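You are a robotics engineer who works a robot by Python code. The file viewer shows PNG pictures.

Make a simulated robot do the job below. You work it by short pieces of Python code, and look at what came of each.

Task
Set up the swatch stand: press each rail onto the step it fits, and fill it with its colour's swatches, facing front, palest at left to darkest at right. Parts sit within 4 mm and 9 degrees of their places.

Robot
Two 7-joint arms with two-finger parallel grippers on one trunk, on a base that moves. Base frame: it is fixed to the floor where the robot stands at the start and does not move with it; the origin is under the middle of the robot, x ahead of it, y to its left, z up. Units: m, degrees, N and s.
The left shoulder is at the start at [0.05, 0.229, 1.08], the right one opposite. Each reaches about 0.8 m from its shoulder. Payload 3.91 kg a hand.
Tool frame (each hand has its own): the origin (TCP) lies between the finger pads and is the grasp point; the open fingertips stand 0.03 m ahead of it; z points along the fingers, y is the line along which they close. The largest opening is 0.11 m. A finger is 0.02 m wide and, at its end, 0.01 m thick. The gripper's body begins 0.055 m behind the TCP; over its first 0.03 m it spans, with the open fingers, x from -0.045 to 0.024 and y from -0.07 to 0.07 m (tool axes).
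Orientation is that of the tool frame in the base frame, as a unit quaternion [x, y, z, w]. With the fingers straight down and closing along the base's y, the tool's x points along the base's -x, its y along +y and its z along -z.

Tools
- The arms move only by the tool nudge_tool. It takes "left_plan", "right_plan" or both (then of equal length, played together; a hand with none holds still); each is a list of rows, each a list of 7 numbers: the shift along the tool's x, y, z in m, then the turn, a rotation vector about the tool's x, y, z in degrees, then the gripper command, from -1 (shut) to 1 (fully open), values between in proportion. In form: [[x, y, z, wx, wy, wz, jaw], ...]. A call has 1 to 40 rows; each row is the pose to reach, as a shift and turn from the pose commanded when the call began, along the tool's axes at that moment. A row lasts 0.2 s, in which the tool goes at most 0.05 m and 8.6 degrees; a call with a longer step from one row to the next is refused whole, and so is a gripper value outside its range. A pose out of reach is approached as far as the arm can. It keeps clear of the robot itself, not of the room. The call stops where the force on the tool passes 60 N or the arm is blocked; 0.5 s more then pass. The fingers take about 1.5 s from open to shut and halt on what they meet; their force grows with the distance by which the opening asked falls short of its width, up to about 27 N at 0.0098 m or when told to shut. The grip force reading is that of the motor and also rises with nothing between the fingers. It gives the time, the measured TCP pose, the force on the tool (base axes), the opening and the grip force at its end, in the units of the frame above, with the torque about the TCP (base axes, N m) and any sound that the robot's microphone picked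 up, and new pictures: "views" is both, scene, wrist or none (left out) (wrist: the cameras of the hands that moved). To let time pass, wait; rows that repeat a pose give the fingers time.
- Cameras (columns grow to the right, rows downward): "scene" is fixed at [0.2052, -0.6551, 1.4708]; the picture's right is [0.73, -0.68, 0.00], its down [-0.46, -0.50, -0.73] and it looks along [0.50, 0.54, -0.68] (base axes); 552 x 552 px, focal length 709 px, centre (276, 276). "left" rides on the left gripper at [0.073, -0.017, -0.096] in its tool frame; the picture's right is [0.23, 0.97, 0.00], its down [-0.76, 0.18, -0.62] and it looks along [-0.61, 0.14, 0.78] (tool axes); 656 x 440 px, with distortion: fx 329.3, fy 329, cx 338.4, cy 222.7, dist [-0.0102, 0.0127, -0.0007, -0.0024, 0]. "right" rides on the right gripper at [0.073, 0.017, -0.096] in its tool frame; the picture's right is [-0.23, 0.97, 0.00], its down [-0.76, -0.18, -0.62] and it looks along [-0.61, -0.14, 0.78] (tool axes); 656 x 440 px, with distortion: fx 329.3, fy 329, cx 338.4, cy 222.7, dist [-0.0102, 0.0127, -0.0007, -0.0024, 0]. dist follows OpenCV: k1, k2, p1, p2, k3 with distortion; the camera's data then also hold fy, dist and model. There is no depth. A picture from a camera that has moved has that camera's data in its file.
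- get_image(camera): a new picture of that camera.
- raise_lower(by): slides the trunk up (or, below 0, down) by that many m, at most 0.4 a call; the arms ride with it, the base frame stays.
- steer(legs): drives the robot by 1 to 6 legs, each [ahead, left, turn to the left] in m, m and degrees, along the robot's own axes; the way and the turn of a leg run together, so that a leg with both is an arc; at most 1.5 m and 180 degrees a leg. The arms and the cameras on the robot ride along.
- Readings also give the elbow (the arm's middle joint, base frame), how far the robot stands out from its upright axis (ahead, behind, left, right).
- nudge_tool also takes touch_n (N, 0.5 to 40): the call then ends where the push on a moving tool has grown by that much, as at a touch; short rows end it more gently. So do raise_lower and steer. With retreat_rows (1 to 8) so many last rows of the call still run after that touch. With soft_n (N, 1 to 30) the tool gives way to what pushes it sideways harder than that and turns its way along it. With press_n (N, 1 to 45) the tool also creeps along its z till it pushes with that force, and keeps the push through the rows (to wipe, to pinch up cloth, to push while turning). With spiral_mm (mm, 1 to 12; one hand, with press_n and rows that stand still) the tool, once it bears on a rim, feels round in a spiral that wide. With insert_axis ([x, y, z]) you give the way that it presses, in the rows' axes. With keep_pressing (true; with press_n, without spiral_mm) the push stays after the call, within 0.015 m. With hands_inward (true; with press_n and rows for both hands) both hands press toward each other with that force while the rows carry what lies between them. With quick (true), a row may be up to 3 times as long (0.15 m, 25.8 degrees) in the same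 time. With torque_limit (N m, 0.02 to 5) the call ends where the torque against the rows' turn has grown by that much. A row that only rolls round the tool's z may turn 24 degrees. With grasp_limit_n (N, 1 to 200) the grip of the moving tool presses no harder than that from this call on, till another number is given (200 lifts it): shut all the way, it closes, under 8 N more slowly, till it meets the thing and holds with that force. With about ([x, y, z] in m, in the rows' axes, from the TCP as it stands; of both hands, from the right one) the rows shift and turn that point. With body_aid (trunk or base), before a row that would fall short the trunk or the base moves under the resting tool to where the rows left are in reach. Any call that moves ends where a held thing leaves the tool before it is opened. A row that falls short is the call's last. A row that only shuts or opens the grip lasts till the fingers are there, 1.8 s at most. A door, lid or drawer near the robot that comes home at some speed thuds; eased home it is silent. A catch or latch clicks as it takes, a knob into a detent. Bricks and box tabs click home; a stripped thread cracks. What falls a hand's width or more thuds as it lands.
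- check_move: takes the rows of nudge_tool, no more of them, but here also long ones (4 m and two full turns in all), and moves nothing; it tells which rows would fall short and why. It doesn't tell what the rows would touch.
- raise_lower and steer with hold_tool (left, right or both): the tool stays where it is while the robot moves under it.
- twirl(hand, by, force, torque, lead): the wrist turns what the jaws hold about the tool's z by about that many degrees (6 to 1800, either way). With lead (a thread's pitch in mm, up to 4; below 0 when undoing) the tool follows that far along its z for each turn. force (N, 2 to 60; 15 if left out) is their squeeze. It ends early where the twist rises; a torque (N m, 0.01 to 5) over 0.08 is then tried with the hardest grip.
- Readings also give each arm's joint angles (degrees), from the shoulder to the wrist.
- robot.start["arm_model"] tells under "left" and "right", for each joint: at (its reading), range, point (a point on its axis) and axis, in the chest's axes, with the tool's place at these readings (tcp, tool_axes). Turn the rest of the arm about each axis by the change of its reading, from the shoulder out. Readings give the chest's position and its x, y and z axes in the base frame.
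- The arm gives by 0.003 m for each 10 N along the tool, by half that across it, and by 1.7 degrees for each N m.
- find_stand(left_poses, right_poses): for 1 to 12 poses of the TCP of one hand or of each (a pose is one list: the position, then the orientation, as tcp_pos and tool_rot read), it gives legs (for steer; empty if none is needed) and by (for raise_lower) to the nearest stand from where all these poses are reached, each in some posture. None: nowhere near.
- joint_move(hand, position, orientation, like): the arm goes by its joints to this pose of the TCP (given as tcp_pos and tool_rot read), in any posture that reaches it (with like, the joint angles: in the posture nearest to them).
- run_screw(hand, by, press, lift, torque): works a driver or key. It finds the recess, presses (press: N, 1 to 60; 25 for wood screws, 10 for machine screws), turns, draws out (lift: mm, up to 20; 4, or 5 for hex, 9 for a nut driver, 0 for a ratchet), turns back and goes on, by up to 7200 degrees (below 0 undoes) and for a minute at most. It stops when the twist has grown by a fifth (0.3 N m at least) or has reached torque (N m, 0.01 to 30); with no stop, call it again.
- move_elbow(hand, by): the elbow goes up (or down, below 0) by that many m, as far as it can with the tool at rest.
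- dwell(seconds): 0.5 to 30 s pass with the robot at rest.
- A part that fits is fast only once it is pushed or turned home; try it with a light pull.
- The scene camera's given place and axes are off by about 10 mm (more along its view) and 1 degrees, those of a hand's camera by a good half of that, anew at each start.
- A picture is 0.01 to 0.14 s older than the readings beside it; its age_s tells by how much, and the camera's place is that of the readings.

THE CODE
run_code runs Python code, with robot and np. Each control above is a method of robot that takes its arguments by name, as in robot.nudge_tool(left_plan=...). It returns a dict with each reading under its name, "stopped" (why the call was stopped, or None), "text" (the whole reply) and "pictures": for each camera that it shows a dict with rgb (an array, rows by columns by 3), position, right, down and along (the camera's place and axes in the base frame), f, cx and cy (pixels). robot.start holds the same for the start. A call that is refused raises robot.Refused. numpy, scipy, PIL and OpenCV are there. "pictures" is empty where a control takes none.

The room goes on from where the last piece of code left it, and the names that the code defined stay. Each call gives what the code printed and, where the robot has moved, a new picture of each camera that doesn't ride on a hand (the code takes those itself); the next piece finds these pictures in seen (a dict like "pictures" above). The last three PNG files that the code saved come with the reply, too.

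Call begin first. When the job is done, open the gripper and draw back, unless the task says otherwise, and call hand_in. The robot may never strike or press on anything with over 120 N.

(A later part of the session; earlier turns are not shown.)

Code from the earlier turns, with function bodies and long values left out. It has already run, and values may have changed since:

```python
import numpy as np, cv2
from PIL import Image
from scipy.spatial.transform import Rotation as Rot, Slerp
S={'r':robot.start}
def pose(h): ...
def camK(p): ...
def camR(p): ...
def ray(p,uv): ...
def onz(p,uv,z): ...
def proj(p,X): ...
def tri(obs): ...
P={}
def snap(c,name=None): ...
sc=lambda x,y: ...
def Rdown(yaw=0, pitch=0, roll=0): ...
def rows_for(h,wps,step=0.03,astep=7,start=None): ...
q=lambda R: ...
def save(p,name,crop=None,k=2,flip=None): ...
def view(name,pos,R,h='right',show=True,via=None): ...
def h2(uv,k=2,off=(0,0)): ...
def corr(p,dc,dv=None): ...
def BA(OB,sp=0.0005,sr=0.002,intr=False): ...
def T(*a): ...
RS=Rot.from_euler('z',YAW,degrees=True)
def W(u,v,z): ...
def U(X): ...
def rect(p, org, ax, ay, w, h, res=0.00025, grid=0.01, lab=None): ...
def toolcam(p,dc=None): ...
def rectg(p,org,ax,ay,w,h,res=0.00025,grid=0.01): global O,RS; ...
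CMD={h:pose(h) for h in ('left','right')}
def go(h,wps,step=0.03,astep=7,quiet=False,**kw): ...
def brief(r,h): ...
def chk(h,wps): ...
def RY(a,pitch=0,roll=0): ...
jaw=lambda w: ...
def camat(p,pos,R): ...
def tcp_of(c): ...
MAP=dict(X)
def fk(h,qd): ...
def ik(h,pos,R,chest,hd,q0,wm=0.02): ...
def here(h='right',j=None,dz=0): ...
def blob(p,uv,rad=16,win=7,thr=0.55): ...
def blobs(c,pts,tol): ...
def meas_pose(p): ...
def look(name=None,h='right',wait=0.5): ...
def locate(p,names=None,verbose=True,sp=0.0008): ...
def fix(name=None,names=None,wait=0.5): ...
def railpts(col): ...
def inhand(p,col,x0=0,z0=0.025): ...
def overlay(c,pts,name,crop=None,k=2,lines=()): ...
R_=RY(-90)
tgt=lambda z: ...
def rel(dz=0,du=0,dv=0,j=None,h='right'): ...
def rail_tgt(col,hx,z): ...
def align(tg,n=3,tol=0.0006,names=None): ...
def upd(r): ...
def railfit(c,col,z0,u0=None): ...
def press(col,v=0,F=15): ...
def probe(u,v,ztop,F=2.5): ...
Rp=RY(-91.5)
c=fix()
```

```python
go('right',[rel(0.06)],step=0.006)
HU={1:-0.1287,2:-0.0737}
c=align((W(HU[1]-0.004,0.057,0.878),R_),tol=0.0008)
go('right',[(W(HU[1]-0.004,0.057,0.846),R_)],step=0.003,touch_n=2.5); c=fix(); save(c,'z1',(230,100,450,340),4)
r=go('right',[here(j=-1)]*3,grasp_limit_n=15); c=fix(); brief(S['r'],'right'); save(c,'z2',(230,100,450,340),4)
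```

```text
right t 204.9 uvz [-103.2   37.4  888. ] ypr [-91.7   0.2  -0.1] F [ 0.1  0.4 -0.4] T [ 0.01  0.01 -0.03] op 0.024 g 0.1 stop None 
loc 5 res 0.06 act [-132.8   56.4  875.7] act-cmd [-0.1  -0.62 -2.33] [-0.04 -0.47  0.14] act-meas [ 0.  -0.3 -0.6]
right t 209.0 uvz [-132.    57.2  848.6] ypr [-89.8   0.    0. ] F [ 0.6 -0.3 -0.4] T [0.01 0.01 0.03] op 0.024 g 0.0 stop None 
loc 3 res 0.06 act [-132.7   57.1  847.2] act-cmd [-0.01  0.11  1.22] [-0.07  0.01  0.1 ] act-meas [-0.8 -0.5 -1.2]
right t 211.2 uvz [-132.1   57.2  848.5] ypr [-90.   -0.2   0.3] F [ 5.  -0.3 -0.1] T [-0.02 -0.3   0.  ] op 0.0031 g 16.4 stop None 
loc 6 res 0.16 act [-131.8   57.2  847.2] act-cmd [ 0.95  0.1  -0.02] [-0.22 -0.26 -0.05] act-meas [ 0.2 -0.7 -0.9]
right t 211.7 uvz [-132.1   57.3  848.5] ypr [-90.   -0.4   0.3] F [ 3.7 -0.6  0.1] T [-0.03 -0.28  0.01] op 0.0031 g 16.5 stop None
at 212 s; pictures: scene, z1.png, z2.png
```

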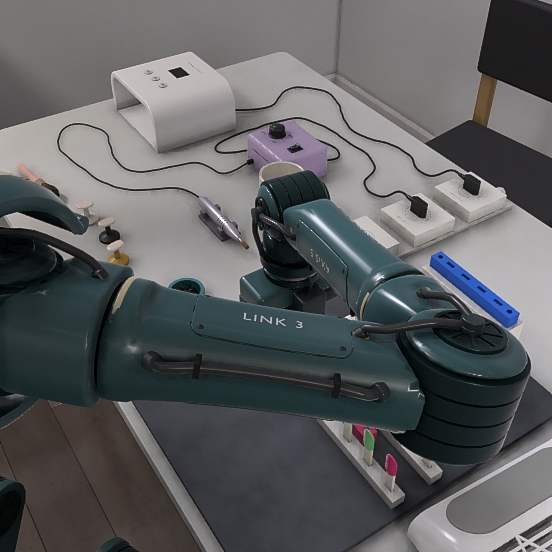

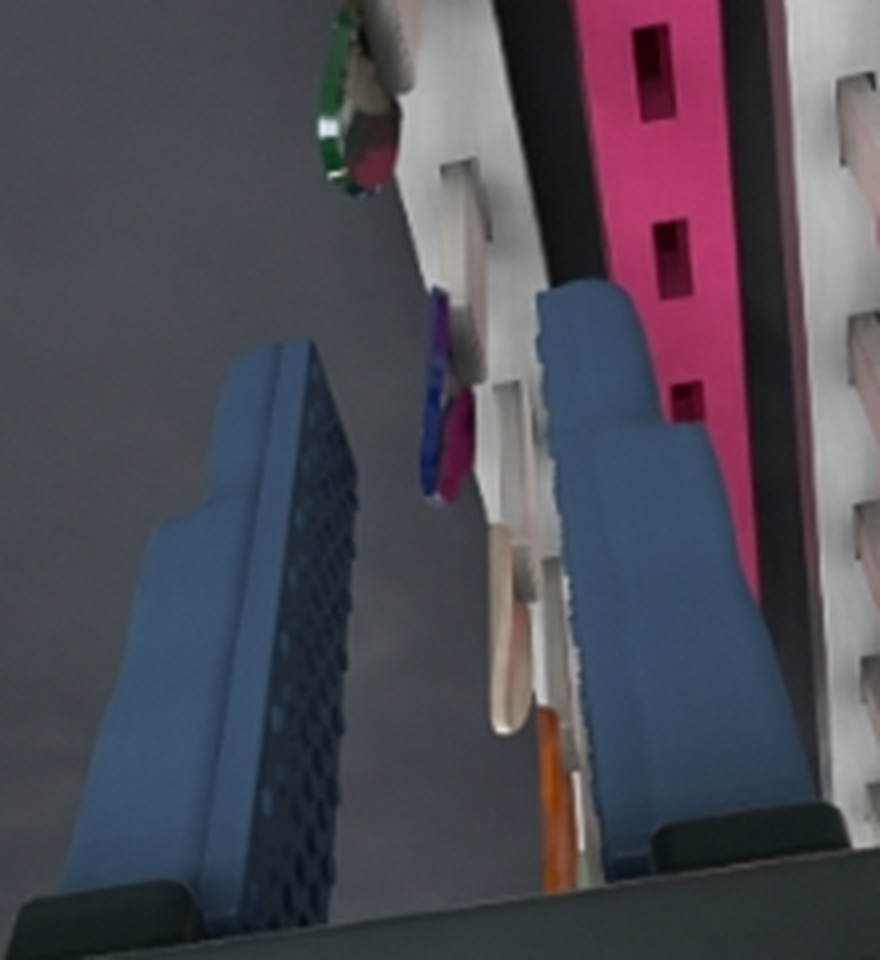

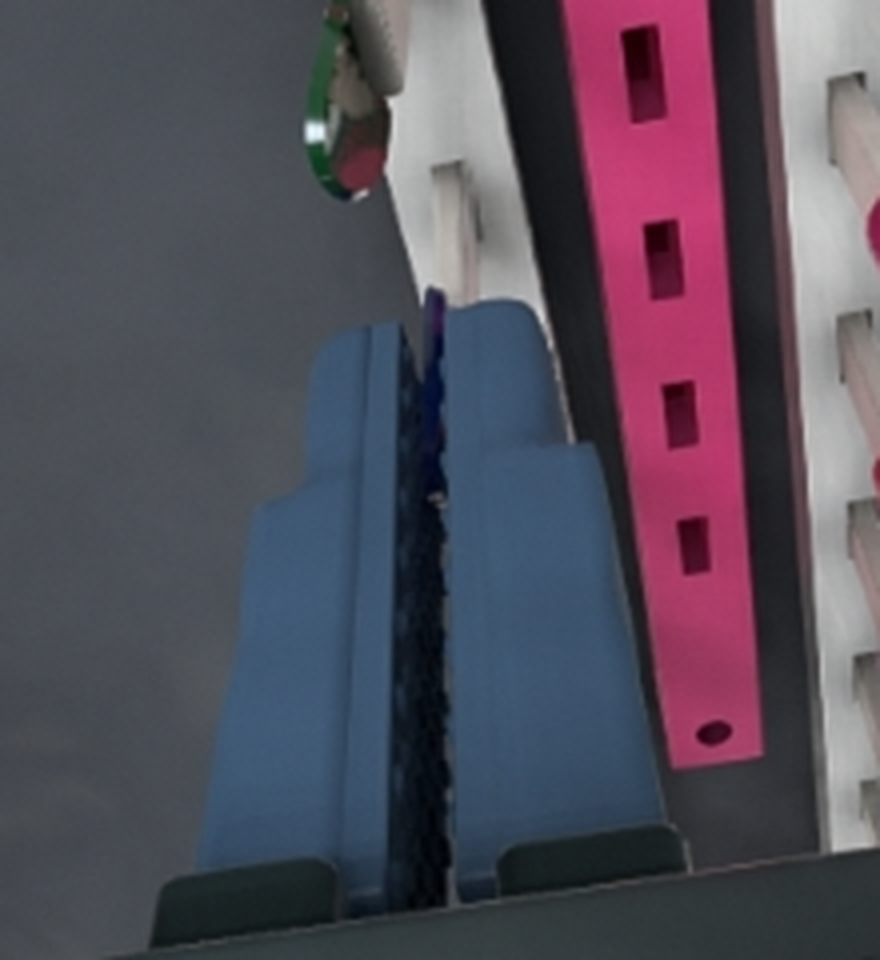

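```python
CMD['right']=(CMD['right'][0],R_)
for i in range(3):
    go('right',[rel(du=0.0008)]*4); c=fix()
    if RS.inv().apply(S['r']['right_force'])[0]<0.7: break
save(c,'z2',(230,100,450,340),4)
```

```text
right t 212.6 uvz [-132.    57.1  848.6] ypr [-90.   -0.1   0.2] F [3.5 0.5 0.1] T [ 0.03 -0.18  0.03] op 0.0031 g 16.4 stop None 
loc 6 res 0.18 act [-131.6   57.1  847.4] act-cmd [-0.67 -0.14  0.24] [-0.14 -0.14  0.08] act-meas [ 0.3 -0.8 -0.7]
right t 214.0 uvz [-130.4   57.   848.6] ypr [-89.8  -0.2  -0.1] F [2.4 0.2 3.3] T [-0.06 -0.14 -0.02] op 0.0031 g 16.4 stop None 
loc 6 res 0.16 act [-131.    57.2  847.2] act-cmd [-0.22  0.09 -0.25] [-0.07  0.18  0.06] act-meas [-0.3 -0.5 -1.6]
right t 215.4 uvz [-129.9   56.9  848.7] ypr [-89.8  -0.2  -0.1] F [ 1.5 -0.7  1.1] T [ 0.05 -0.1   0.01] op 0.0031 g 16.2 stop None 
loc 6 res 0.14 act [-130.3   57.2  847.1] act-cmd [-0.09  0.03 -0.09] [-0.09  0.21 -0.02] act-meas [ 0.1 -0.3 -1.9]
at 216 s; pictures: scene, z2.png
```

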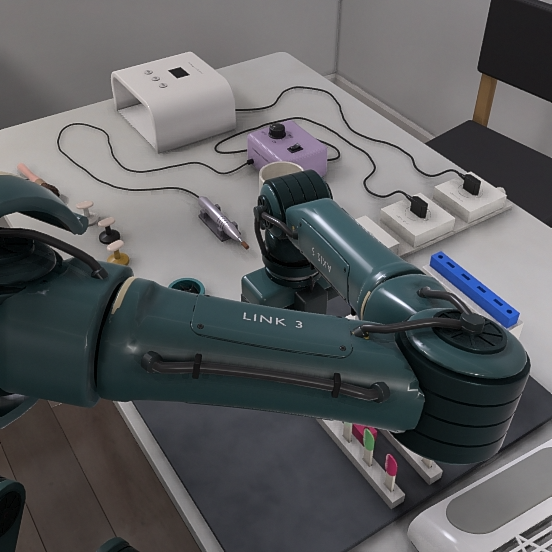

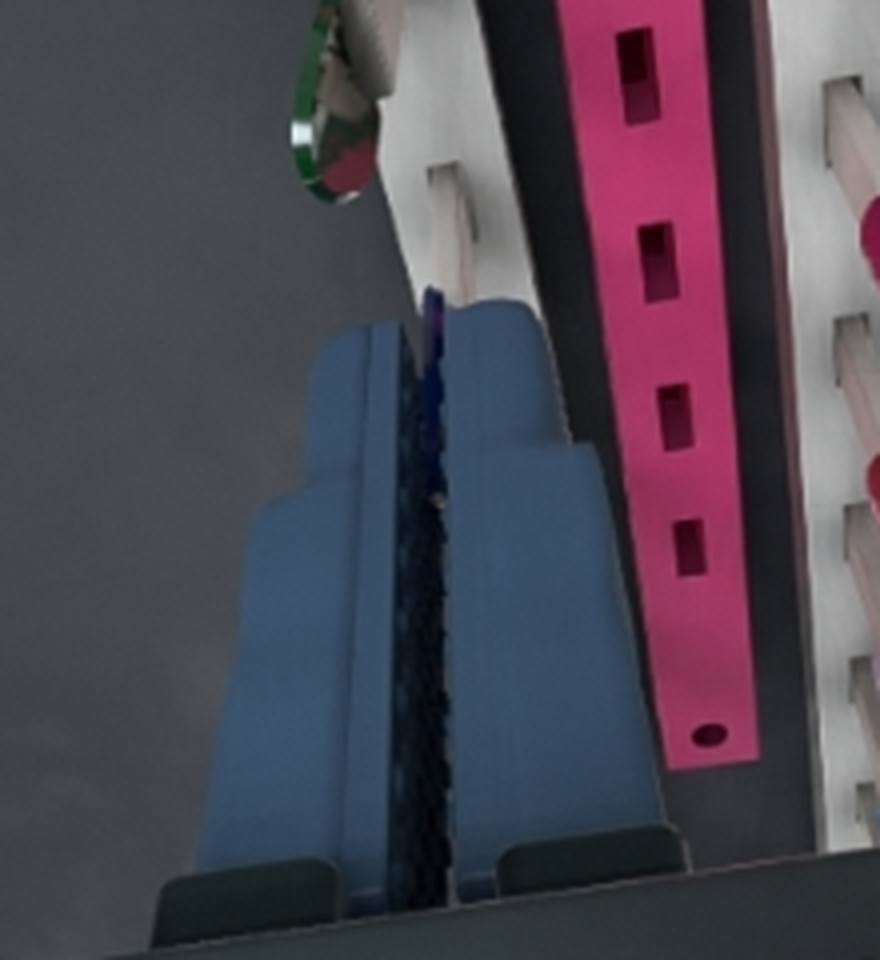

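```python
for i in range(4):
    go('right',[rel(0.004)]*2,step=0.002)
go('right',[rel(0.02)],step=0.004); c=fix(); save(c,'z2',(230,100,450,340),4)
a=rectg(toolcam(c),(0.006,-0.03,0.0),(0,1,0),(0,0,1),0.06,0.10,res=0.000125)
Image.fromarray(a).save('z1.png')
```

```text
right t 216.8 uvz [-130.8   58.4  851.7] ypr [-89.8  -0.2  -0.1] F [ 2.3 -0.5 -0.5] T [-0.04 -0.12  0.01] op 0.003 g 16.5 stop None 
right t 217.7 uvz [-130.    57.2  856.7] ypr [-90.   -0.3  -0.4] F [ 0.3  0.2 -0.7] T [ 0.   -0.12  0.02] op 0.003 g 16.2 stop None 
right t 218.6 uvz [-130.6   57.4  859.4] ypr [-90.   -0.4  -0.3] F [ 0.9  0.1 -0.7] T [-0.04 -0.12 -0.03] op 0.003 g 16.4 stop None 
right t 219.5 uvz [-131.3   58.   865.1] ypr [-90.   -0.2  -0.3] F [ 0.2  0.  -0.1] T [-0.   -0.04 -0.01] op 0.003 g 16.0 stop None 
right t 221.0 uvz [-128.7   55.2  884.3] ypr [-90.   -0.2  -0.3] F [-0.1 -0.1  0.2] T [-0.01 -0.   -0.02] op 0.003 g 16.2 stop None 
loc 9 res 0.09 act [-129.8   56.7  882.7] act-cmd [ 0.58 -0.48 -0.38] [-0.01  0.13 -0.02] act-meas [-0.3  0.2 -1.5]
at 222 s; pictures: scene, z2.png, z1.png
```

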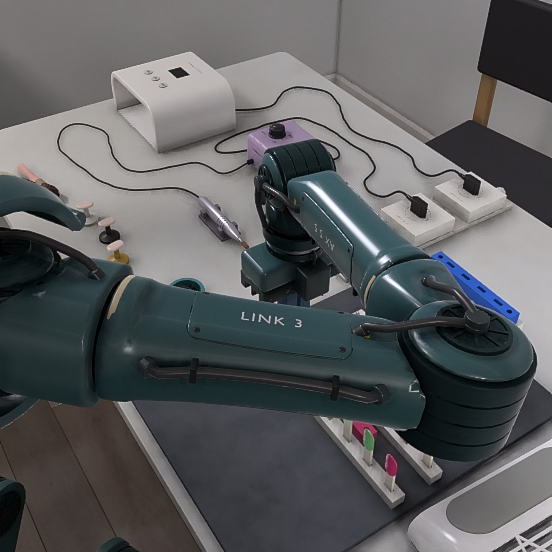

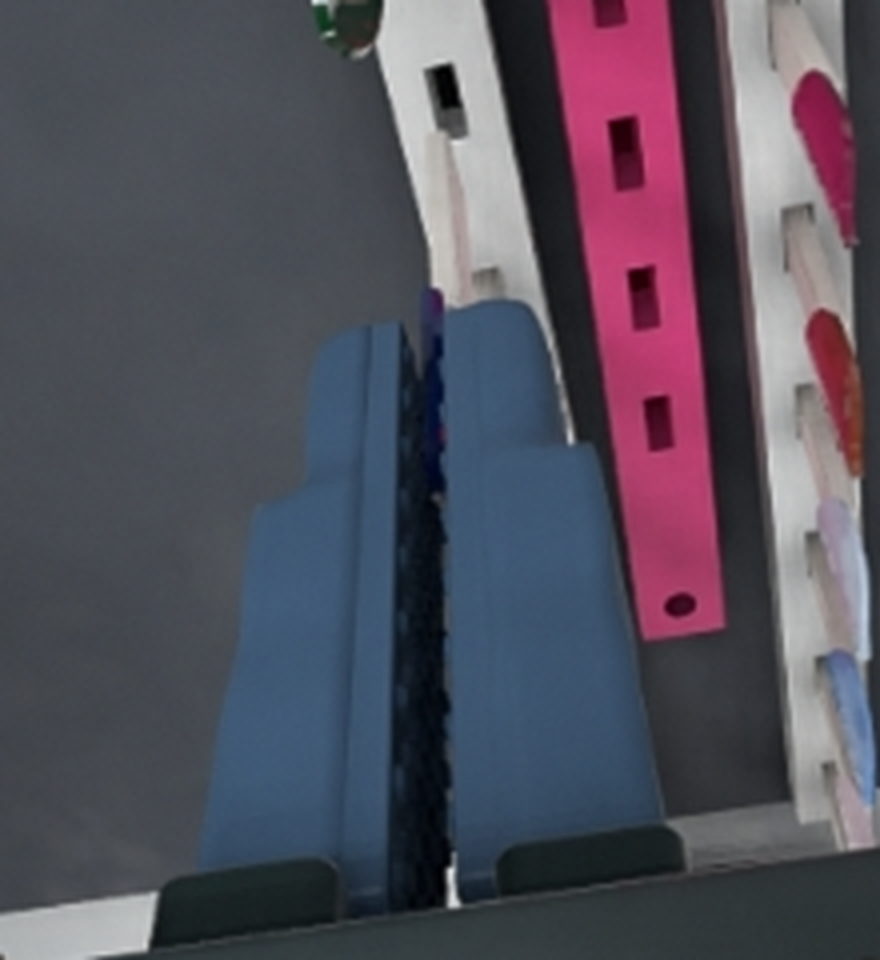

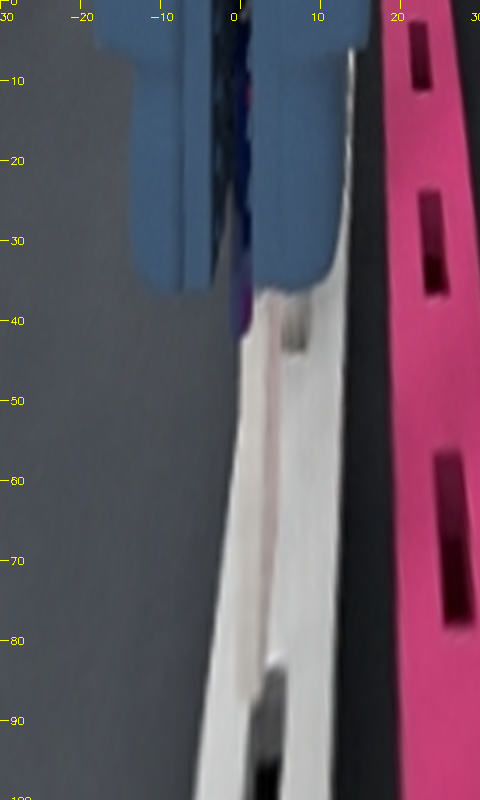

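```python
go('right',[(W(-0.13,0.057,0.95),R_),(W(-0.032,0.0,0.95),R_)],step=0.02); c=fix('s1'); save(c,'z2',(230,100,450,340),4)
def tiprect(c,x=0.006): return rectg(toolcam(c),(x,-0.015,0.03),(0,1,0),(0,0,1),0.03,0.075,res=0.0001,grid=0)
a=rectg(toolcam(c),(0.006,-0.02,0.03),(0,1,0),(0,0,1),0.04,0.075,res=0.0001,grid=0.005)
Image.fromarray(a).save('z1.png')
g=tiprect(c).astype(float).mean(2)
for z in (50,60,70,75,80,82,84,85,86,87,88): print(z,np.round(g[(z-30)*10,120:200:4]).astype(int))
```

```text
right t 224.0 uvz [-32.6   0.3 951.5] ypr [-90.    0.1   0.1] F [-0.6 -0.2  0. ] T [ 0.01 -0.04  0.02] op 0.003 g 16.3 stop None 
loc 17 res 0.1 act [-32.9   1.3 950.8] act-cmd [-0.94  1.33  0.79] [-0.   -0.28  0.09] act-meas [ 0.1  0.6 -0.7]
50 [ 66  68  69  70  69  68  77 141 208 232 221 220 220 219 213 201 179 182 196 181]
60 [ 75  76  76  77  74  75  94 186 239 224 217 217 219 216 209 194 190 197 199 161]
70 [ 77  77  77  75  70  93 163 215 231 219 218 218 216 211 200 195 199 214 151  73]
75 [ 75  76  76  69  67 106 194 230 224 219 217 217 216 204 194 192 197 137  79  74]
80 [ 75  75  73  67  67 111 204 238 221 217 214 215 215 199 189 183 139  94  76  79]
82 [ 75  76  75  69  70 115 204 235 219 215 215 216 214 206 191 171 125  86  78  79]
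84 [ 76  77  76  71  79 129 209 235 220 216 216 216 214 206 183 152 103  77  79  80]
85 [ 77  78  77  71  81 126 207 236 223 221 219 217 214 202 172 132  91  77  80  82]
86 [ 78  78  77  71  77 118 207 236 222 219 221 222 218 198 155 109  81  79  81  81]
87 [ 78  79  78  73  72 101 171 200 203 203 205 199 186 158 122  91  78  80  81  81]
88 [ 78  79  79  76  71  85 115 136 144 146 153 147 131 109  90  80  79  81  81  81]
at 224 s; pictures: scene, z2.png, z1.png
```

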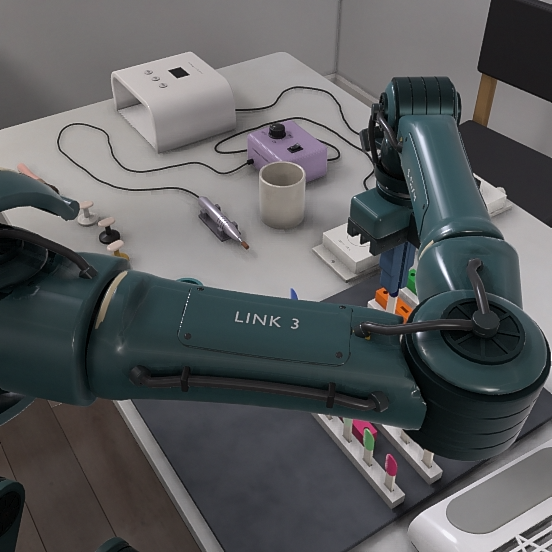

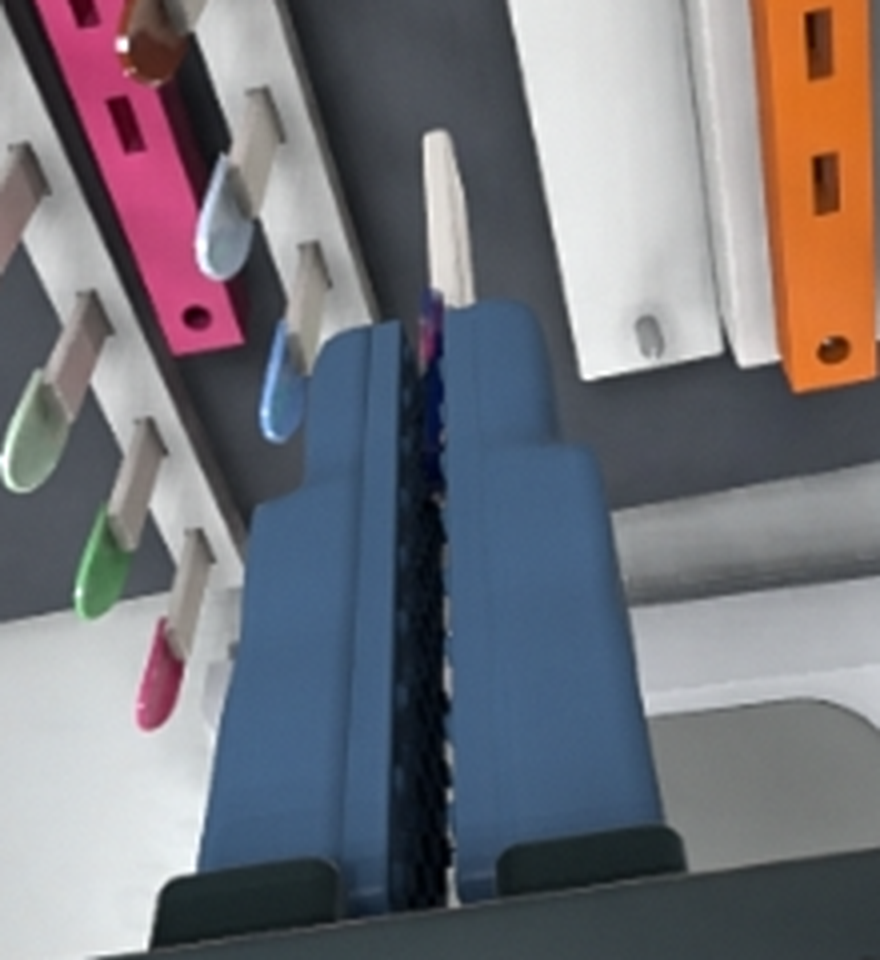

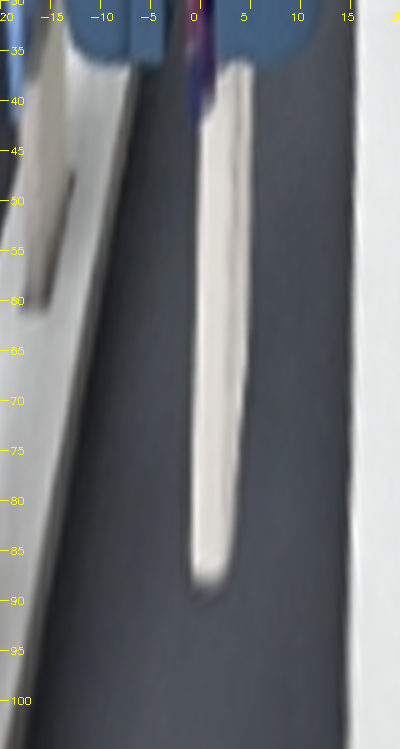

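```python
def tipmeas(c,ztip):
    # stem against a dark background; returns tip centre (tool) and direction
    g=tiprect(c).astype(float).mean(2); ys=-0.015+np.arange(g.shape[1])*1e-4; zs=0.03+np.arange(g.shape[0])*1e-4
    i0=int((ztip-0.03)/1e-4); row=g[i0-200:i0-100].mean(0); bg=np.median(row[40:90]); fg=row[110:230].max(); th=bg+0.45*(fg-bg)
    L=[]
    for i in range(i0-360,i0-60,10):
        r_=g[i]; j=90+np.argmax(r_[90:]>th); L.append((zs[i],ys[j]))
    L=np.array(L); k,b=np.polyfit(L[:,0],L[:,1],1); resid=np.abs(np.polyval([k,b],L[:,0])-L[:,1]).max()
    col=np.array([g[i,int((k*zs[i]+b+0.0015+0.015)/1e-4)] for i in range(len(zs))]); i=i0-100+np.argmax(col[i0-100:]<th); za=zs[i]
    ya=k*za+b+0.00195; cam=toolcam(c)['position']; t=(ztip-cam[2])/(za-cam[2]); tip=cam+(np.array([0.006,ya,za])-cam)*t; tip[0]-=0.006
    print('tip',np.round(tip*1000,2),'za',round(za*1000,1),'tilt',round(np.degrees(k),2),'resid',round(resid*1000,2),'bg/fg',int(bg),int(fg))
    return tip,np.array([0,k,1])
tip,sd=tipmeas(P['s1'],0.0885)
def tool_for(tip,sd,target):
    d=R_.apply(sd/np.linalg.norm(sd)); ax=np.cross(d,[0,0,-1]); R=Rot.from_rotvec(ax)*R_
    return (np.array(target)-R.apply(tip),R)
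def tipat(c,tip): return c['act'][0]+c['act'][1].apply(tip)
sl=MAP['b4'].copy()
go('right',[(W(-0.03,0,0.975),R_),tool_for(tip,sd,sl+[0,0,0.03])],step=0.02); c=fix(wait=0)
for dz in (0.014,0.009,0.005,0.0025):
    go('right',[tool_for(tip,sd,sl+[0,0,dz])]*2,step=0.004,quiet=True); c=fix(wait=0); print('   tip err',np.round(RS.inv().apply(tipat(c,tip)-sl)*1000,2))
save(c,'z2',(280,100,400,220),8)
```

```text
tip [-0.12  0.86 88.5 ] za 88.2 tilt -1.33 resid 0.1 bg/fg 57 226
right t 226.9 uvz [103.7 -42.9 975.3] ypr [-90.3   0.1   1. ] F [-0.4  0.1  0.7] T [ 0.03 -0.04  0.02] op 0.003 g 16.5 stop None 
loc 13 res 0.12 act [103.6 -41.7 974.4] act-cmd [-1.23  0.2   0.9 ] [ 0.1   0.39 -0.27] act-meas [ 0.   0.8 -0.8]
loc 10 res 0.07 act [104.9 -42.9 956.4] act-cmd [ 0.14 -0.99 -1.07] [ 0.17 -0.26  0.11] act-meas [-0.8  0.4 -0.4]
   tip err [ 0.54 -0.71 12.94]
loc 10 res 0.06 act [105.8 -41.6 953.3] act-cmd [0.97 0.26 0.88] [-0.23  0.01  0.16] act-meas [-0.4  0.7 -0.5]
   tip err [ 0.95 -0.09  9.88]
loc 11 res 0.08 act [104.1 -42.5 947.5] act-cmd [-0.7  -0.64 -0.96] [ 0.2  -0.17 -0.26] act-meas [-0.3 -0.2 -0.7]
   tip err [-0.43 -0.35  4.05]
loc 11 res 0.1 act [105.8 -41.6 946.5] act-cmd [0.99 0.3  0.56] [-0.22  0.17  0.16] act-meas [ 0.1  1.  -0.9]
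   tip err [ 0.72 -0.03  3.05]
at 230 s; pictures: scene, z2.png
```

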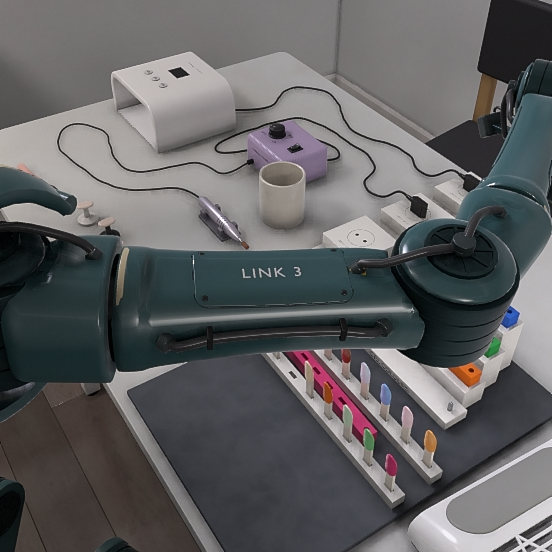

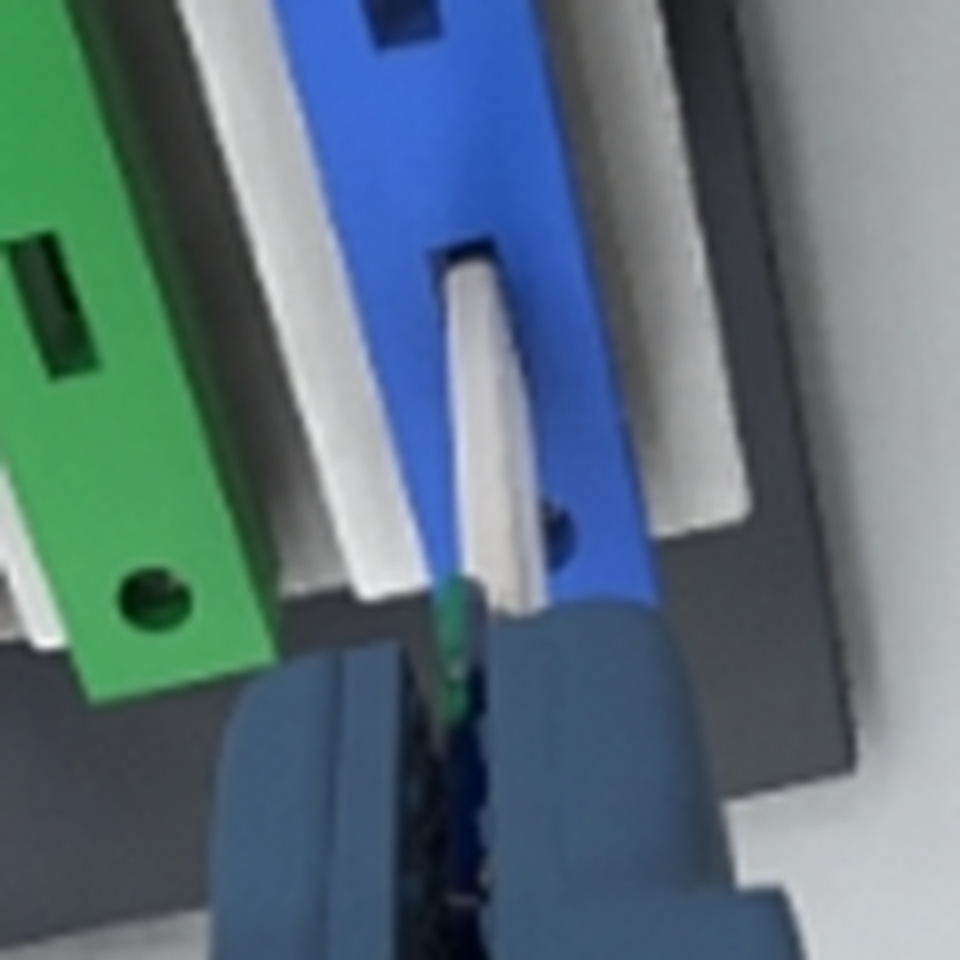

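```python
def fix(name=None,names=None,wait=0.3,gain=1.0,verbose=True):
    p=look(name,wait=wait); c,dv=locate(p,names,verbose=verbose); p0,R0=CMD['right']
    CMD['right']=(p0+gain*(c['act'][0]-p0),Rot.from_rotvec(gain*(c['act'][1]*R0.inv()).as_rotvec())*R0); return c
CMD['right']=(CMD['right'][0]-RS.apply([0.0004,0,0]),CMD['right'][1])
r=go('right',[tool_for(tip,sd,sl+[0,0,-0.017])],step=0.001,touch_n=2.5); c=fix(); print('   tip err',np.round(RS.inv().apply(tipat(c,tip)-sl)*1000,2))
save(c,'z2',(280,100,400,220),8)
```

```text
right t 234.5 uvz [104.8 -42.1 932.3] ypr [-89.8  -0.4   1.3] F [0.3 0.1 0.3] T [-0.01 -0.01  0.03] op 0.003 g 16.5 stop stopped in row 18 (right hand): the force on the tool changed by as much as was asked; the commanded pose now lies on the row's line, as far along as the tool got 
Traceback (most recent call last):
  File "code46", line 6, in <module>
    r=go('right',[tool_for(tip,sd,sl+[0,0,-0.017])],step=0.001,touch_n=2.5); c=fix(); print('   tip err',np.round(RS.inv().apply(tipat(c,tip)-sl)*1000,2))
                                                                               ~~~^^
  File "code46", line 3, in fix
    p=look(name,wait=wait); c,dv=locate(p,names,verbose=verbose); p0,R0=CMD['right']
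  File "code24", line 7, in look
    if wait: upd(robot.dwell(seconds=wait))
                 ~~~~~~~~~~~^^^^^^^^^^^^^^
Refused: 0.3 is not a number from 0.5 to 30
at 235 s; pictures: scene
```

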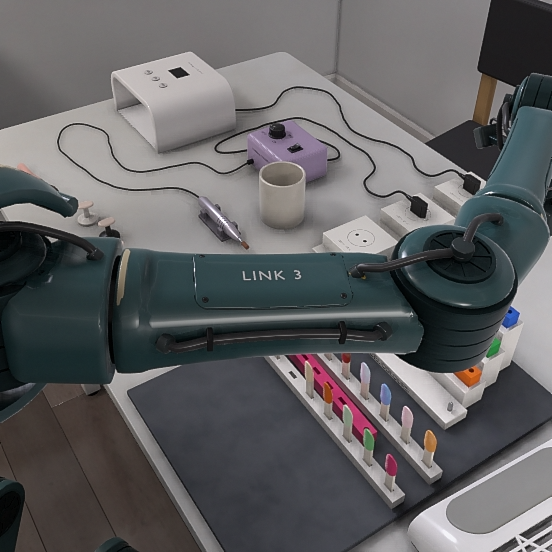

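```python
fix.__defaults__=(None,None,0.5,1.0,True)
c=fix(); print('   tip err',np.round(RS.inv().apply(tipat(c,tip)-sl)*1000,2))
for i in range(4):
    r=go('right',[rel(-0.0012)]*3); 
    if r['right_force'][2]>6: break
c=fix(gain=0); print('   tip err',np.round(RS.inv().apply(tipat(c,tip)-sl)*1000,2))
save(c,'z2',(280,100,400,220),8)
```

```text
loc 10 res 0.08 act [105.  -40.9 931.9] act-cmd [ 0.18  1.25 -0.36] [0.09 0.02 0.02] act-meas [-0.2  0.5 -0.7]
   tip err [  0.16   0.56 -11.51]
right t 235.7 uvz [104.6 -42.2 932.2] ypr [-89.8  -0.4   1.3] F [0.3 0.1 3.6] T [-0.01  0.01 -0.04] op 0.003 g 16.9 stop None 
right t 236.4 uvz [104.6 -42.2 932.2] ypr [-89.8  -0.4   1.3] F [ 0.5 -1.2  3.7] T [-0.02 -0.01  0.  ] op 0.003 g 16.3 stop None 
right t 237.1 uvz [104.6 -42.1 932.2] ypr [-89.8  -0.4   1.3] F [ 0.2 -0.8  6. ] T [-0.03 -0.01 -0.01] op 0.003 g 16.0 stop None 
!! off [ 0.0009 -0.0011  0.0057]  z of: [230.0, -110.0]
trunk travel left (down, up): [-0.361, 0.142]
robot x, y, heading: [0.1674, -0.0861, 20.1]
stands out: [0.599, 0.295, 0.575, 0.55]
chest position: [0.1677, -0.091, 1.1412]
chest axes: [[0.9413, 0.3376, 0.001], [-0.3376, 0.9413, -0.0006], [-0.0011, 0.0003, 1.0]]
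stops so far: 1
right t 237.8 uvz [106.1 -41.8 932.8] ypr [-89.8   0.3   1.4] F [-0.9 -0.9 10.3] T [-0.09  0.07  0.02] op 0.003 g 16.4 stop None 
loc 11 res 0.11 act [105.7 -41.4 932. ] act-cmd [ 0.73 -0.48  4.87] [ 0.59 -0.07 -0.16] act-meas [-0.4  0.6 -0.5]
   tip err [  1.     0.98 -11.44]
at 238 s; pictures: scene, z2.png
```

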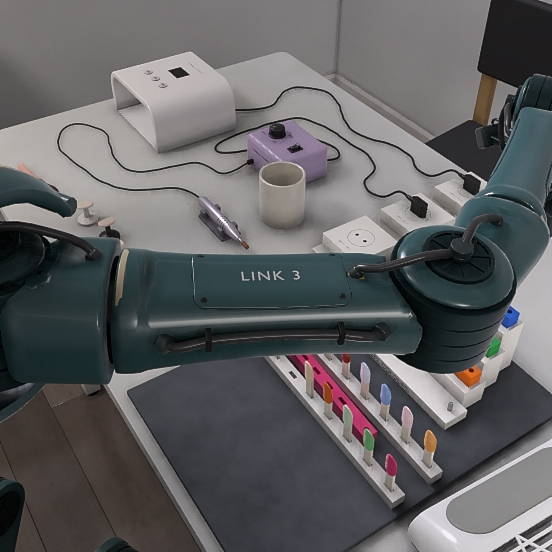

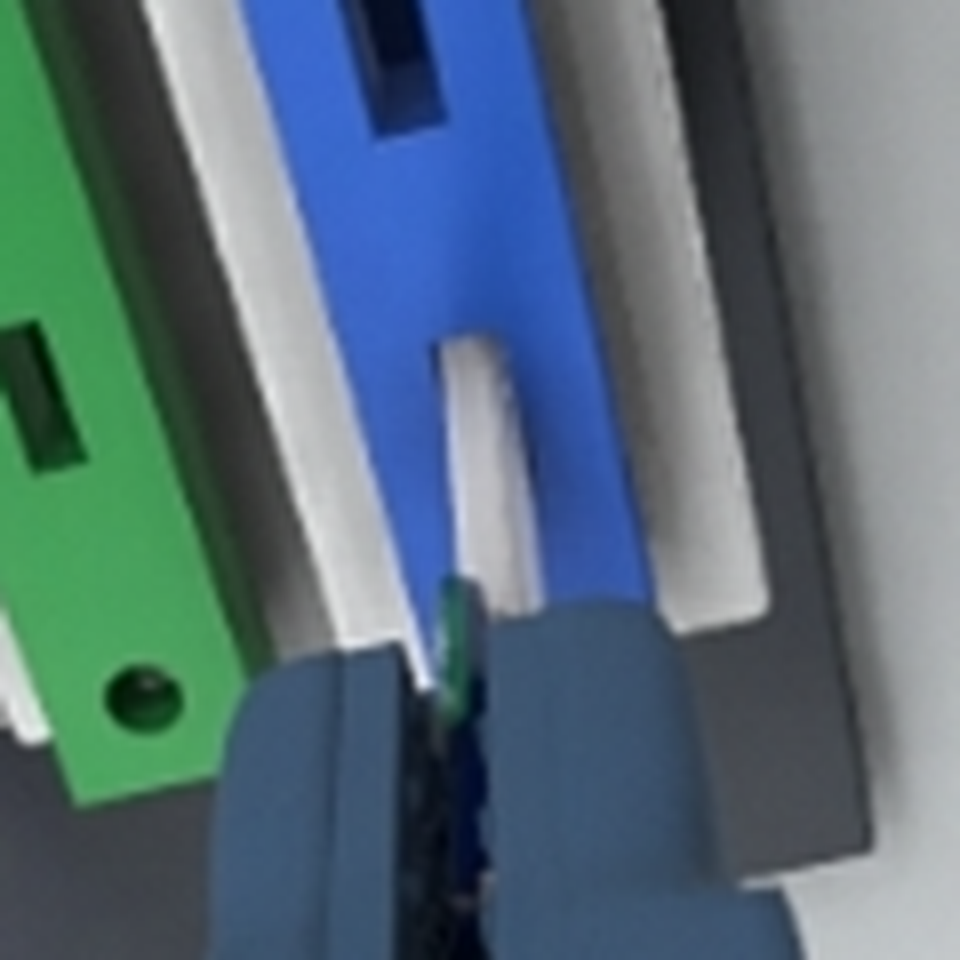

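```python
go('right',[rel(0.0042)]*2); 
go('right',[here(j=jaw(0.02))]*3)
go('right',[rel(0.04)],step=0.008); c=fix(); save(c,'z1')
```

```text
right t 238.8 uvz [105.7 -41.5 932.9] ypr [-89.8   0.2   1.4] F [-1.   0.2  1.7] T [ 0.   -0.02 -0.01] op 0.003 g 16.2 stop None 
right t 239.8 uvz [107.1 -41.5 932.7] ypr [-89.9   0.3   1.2] F [-0.3  0.1  1.4] T [ 0.03 -0.02 -0.01] op 0.0203 g 0.0 stop None 
right t 241.5 uvz [106.  -43.3 970.9] ypr [-90.    0.4   1.4] F [ 0.1 -0.1  0.4] T [-0.02  0.02 -0.03] op 0.0203 g 0.0 stop None 
loc 11 res 0.1 act [105.5 -42.4 970.8] act-cmd [ 0.52 -1.49 -0.58] [ 0.62  0.09 -0.07] act-meas [-0.7  0.2 -0.7]
at 242 s; pictures: scene, z1.png
```

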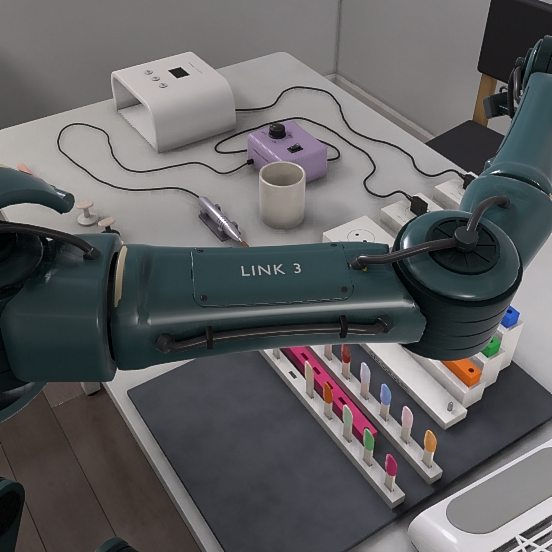

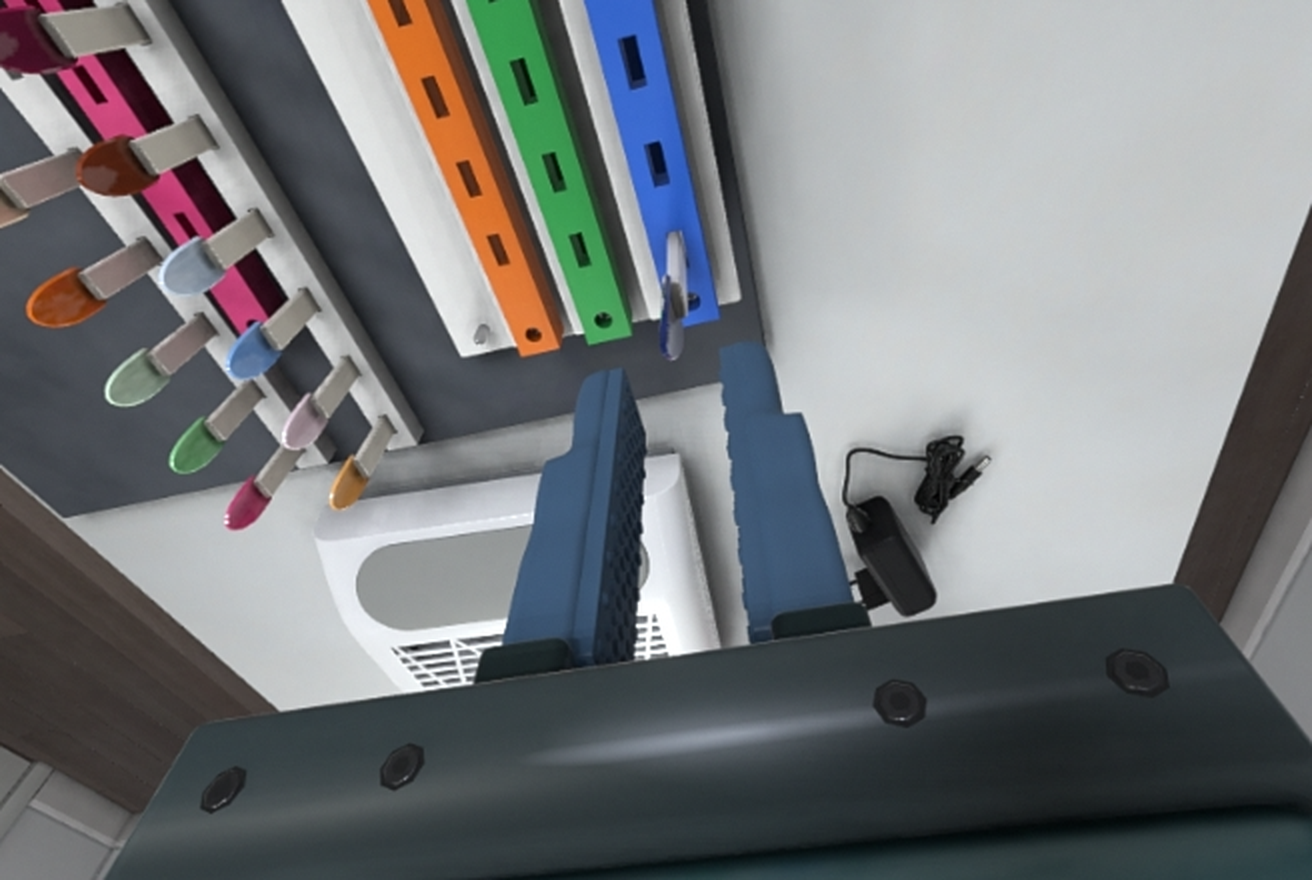

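```python
SD0=np.array([0,-0.0225,1]); TIP0=np.array([-0.0003,0.0009,0.0895])
def pick(hold,v,zsafe=0.93):
    bot=W(HU[hold],v,0.7577); tg=tool_for(TIP0,SD0,bot)
    p0=CMD['right'][0]; zt=max(p0[2],zsafe); up=lambda dz:(tg[0]+[0,0,dz],tg[1])
    go('right',[([p0[0],p0[1],zt],None,jaw(0.018)),([tg[0][0],tg[0][1],zt],tg[1],jaw(0.018)),(*up(0.035),jaw(0.018))],step=0.025,quiet=True)
    c=fix(gain=0.7,verbose=False)
    r=go('right',[up(0.006)],step=0.004,touch_n=4,quiet=True); assert not r['stopped']
    c=fix(gain=0.5,verbose=False)
    r=go('right',[up(0)]*2,step=0.003,quiet=True)
    r=go('right',[here(j=-1)]*3); assert 0.002<r['right_opening']<0.0045
    c=fix(gain=0); ztip=c['act'][0][2]-0.7577
    r=go('right',[rel(0.018)],step=0.003,touch_n=8,quiet=True); assert not r['stopped']
    go('right',[rel(0.95-CMD['right'][0][2])],step=0.015,quiet=True)
    return ztip
def measure(v,ztip):
    go('right',[(W(-0.034,v,0.95),R_)],step=0.025,quiet=True); c=fix(gain=0.7,verbose=False)
    tip,sd=tipmeas(c,ztip); assert abs(tip[0])<0.003 and abs(tip[1]-0.001)<0.002 and abs(sd[1]+0.022)<0.03
    return tip,sd
def terr(c,tip,sl):
    e=RS.inv().apply(tipat(c,tip)-sl); print('   tip err',np.round(e*1000,2)); return e
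def insert(sl,tip,sd,approach=True):
    T_=lambda dz:tool_for(tip,sd,sl+[0,0,dz])
    if approach:
        p0=CMD['right'][0]; t=T_(0.025); zt=max(p0[2],t[0][2])
        go('right',[([p0[0],p0[1],zt],None),([t[0][0],t[0][1],zt],t[1]),t],step=0.02,quiet=True); c=fix(gain=0.7,verbose=False)
        for dz,g in ((0.012,0.6),(0.006,0.4),(0.003,0.35)):
            go('right',[T_(dz)]*2,step=0.004,quiet=True); c=fix(gain=g,verbose=False,wait=0); terr(c,tip,sl)
    for k in range(5):
        r=go('right',[T_(-0.018)],step=0.001,touch_n=3,quiet=True); c=fix(verbose=False); e=terr(c,tip,sl)
        if e[2]<-0.0105: return c
        if e[2]<-0.003: continue
        go('right',[T_(0.003)]*2,step=0.003,quiet=True); c=fix(gain=0.5,verbose=False); terr(c,tip,sl)
    raise RuntimeError('not in')
def release():
    r=go('right',[rel(-0.0015)]*3,quiet=True); f=r['right_force']
    go('right',[rel(0.0012)]+[rel(0.0012,j=jaw(0.015))]*3,quiet=True)
    r=go('right',[rel(0.04)],step=0.008); print('   push',f)
ztip=pick(2,0.133); tip,sd=measure(-0.014,ztip); c=insert(MAP['b3'],tip,sd); save(c,'z1')
```

```text
right t 250.9 uvz [-75.2 132.9 848.3] ypr [-90.3  -0.2   1.5] F [0.6 0.6 0. ] T [-0.    0.01  0.02] op 0.0032 g 16.9 stop None 
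loc 2 res 0.08 act [-76.5 134.  847. ] act-cmd [ 0.11  0.72 -0.16] [-0.16 -0.1  -0.22] act-meas [-1.   0.5 -1. ]
tip [-0.67  0.62 89.3 ] za 87.7 tilt -1.49 resid 0.12 bg/fg 42 213
   tip err [-0.36 -0.   12.54]
   tip err [ 1.23 -0.18  6.34]
   tip err [0.71 0.5  3.29]
right t 266.1 uvz [104.9 -14.5 932.8] ypr [-90.   -0.1   1.7] F [-0.7 -0.4 -0.3] T [-0.01  0.03 -0.02] op 0.0032 g 16.8 stop stopped in row 18 (right hand): the force on the tool changed by as much as was asked; the commanded pose now lies on the row's line, as far along as the tool got 
   tip err [  0.37  -0.36 -12.54]
at 267 s; pictures: scene, z1.png
```

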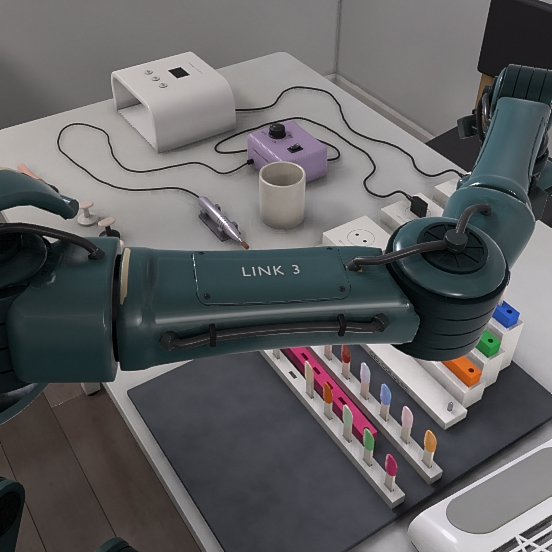

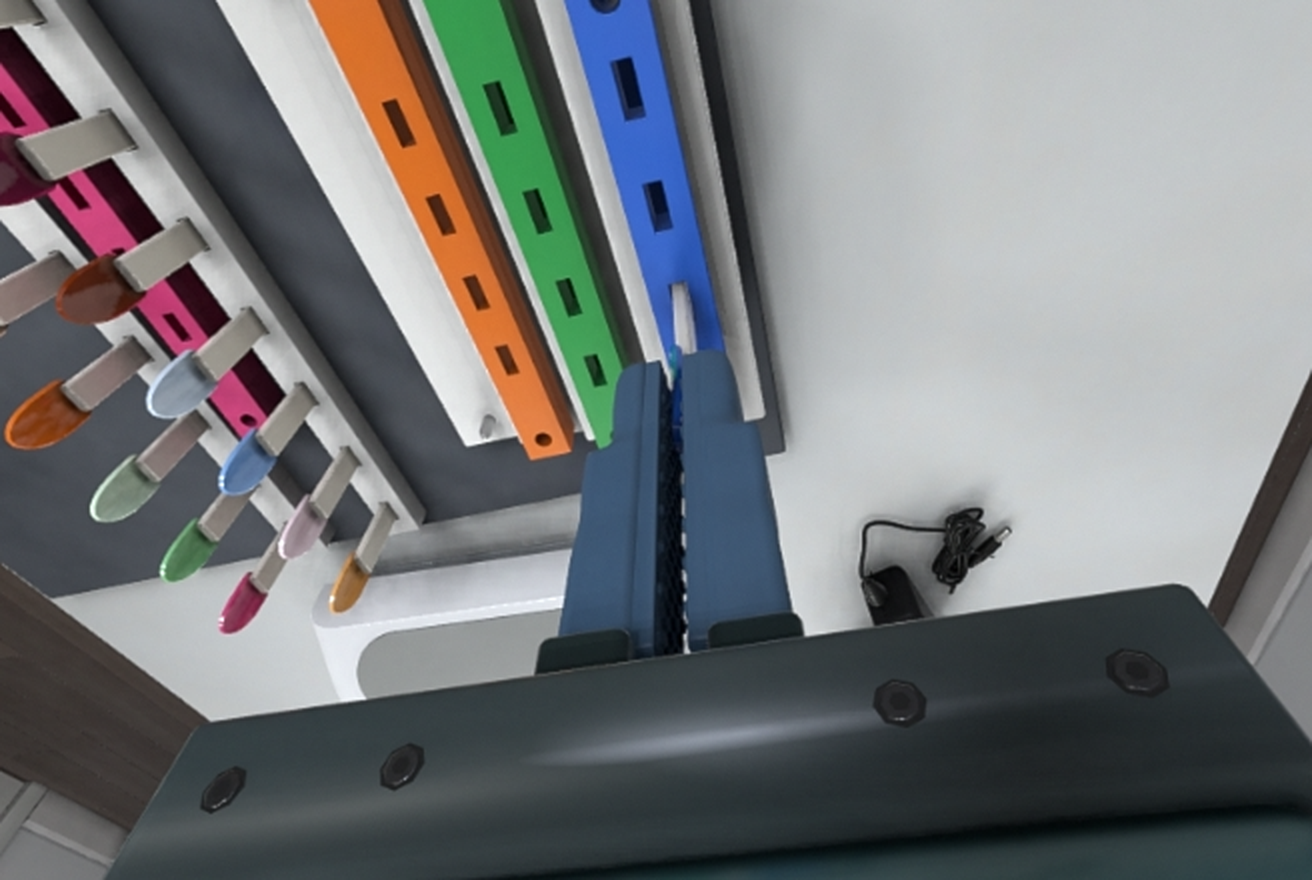

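```python
release(); MAP.pop('b3'); MAP.pop('b4'); MAP.pop('b5')
def job(hold,v,slot,name):
    sl=MAP[slot].copy(); ztip=pick(hold,v); tip,sd=measure(U(sl)[1],ztip); S['last']=(sl,tip,sd)
    c=insert(sl,tip,sd); MAP.pop(slot); release(); c=fix(verbose=False); save(c,name,k=1.5)
job(2,-0.057,'b2','z1')
job(2,-0.019,'b1','z2')
```

```text
right t 270.0 uvz [105.8 -13.3 972.8] ypr [-90.   -0.1   1.9] F [-0.   0.1  0.2] T [ 0.04 -0.   -0.02] op 0.0154 g 0.2 stop None 
   push [-0.1, -0.5, 2.2]
right t 278.6 uvz [-76.2 -57.  847.6] ypr [-90.    0.4   1.5] F [-0.2  0.8  0. ] T [-0.01 -0.   -0.02] op 0.0033 g 16.5 stop None 
loc 6 res 0.18 act [-77.  -56.5 846.3] act-cmd [-0.35  0.17 -0.84] [ 0.3  -0.19 -0.02] act-meas [-0.7  0.7 -1.1]
tip [-0.63  0.64 88.61] za 87.1 tilt -1.53 resid 0.1 bg/fg 52 232
   tip err [-0.16 -0.28 12.26]
   tip err [ 0.31 -0.56  5.82]
   tip err [ 0.29 -0.63  2.43]
right t 293.4 uvz [105.3  14.2 931.4] ypr [-90.   -0.1   1.4] F [ 0.3 -0.   0.2] T [ 0.03 -0.04  0.03] op 0.0033 g 16.2 stop stopped in row 19 (right hand): the force on the tool changed by as much as was asked; the commanded pose now lies on the row's line, as far along as the tool got 
   tip err [ -0.45  -0.17 -12.33]
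right t 297.3 uvz [104.6  13.5 971. ] ypr [-90.    0.    1.5] F [ 0.4 -0.1 -0.6] T [ 0.   -0.02 -0.01] op 0.0152 g 0.1 stop None 
   push [0.7, 0.6, 4.8]
right t 306.2 uvz [-76.1 -19.  846.8] ypr [-90.1  -0.2   1.2] F [-0.   0.7 -0.8] T [ 0.02  0.   -0.03] op 0.003 g 16.7 stop None 
loc 7 res 0.1 act [-76.7 -18.5 846.5] act-cmd [-0.08  0.22 -0.69] [-0.19  0.05 -0.08] act-meas [-0.3  0.8 -0.5]
tip [-0.36  0.78 88.76] za 87.9 tilt -1.31 resid 0.11 bg/fg 46 210
   tip err [ 1.02 -0.02 11.82]
   tip err [ 0.77 -0.15  5.5 ]
   tip err [0.21 0.1  1.91]
right t 321.0 uvz [104.7  43.1 931.8] ypr [-90.1   0.    1.4] F [-0.2  0.2  0.2] T [ 0.01 -0.01  0.01] op 0.003 g 16.4 stop stopped in row 19 (right hand): the force on the tool changed by as much as was asked; the commanded pose now lies on the row's line, as far along as the tool got 
   tip err [  0.56   0.81 -12.2 ]
right t 324.8 uvz [106.1  40.5 972.5] ypr [-90.1   0.3   1.4] F [-0.2 -0.2  0. ] T [-0.01 -0.02  0.02] op 0.0153 g 0.1 stop None 
   push [-0.1, 0.0, 4.0]
at 325 s; pictures: scene, z1.png, z2.png
```

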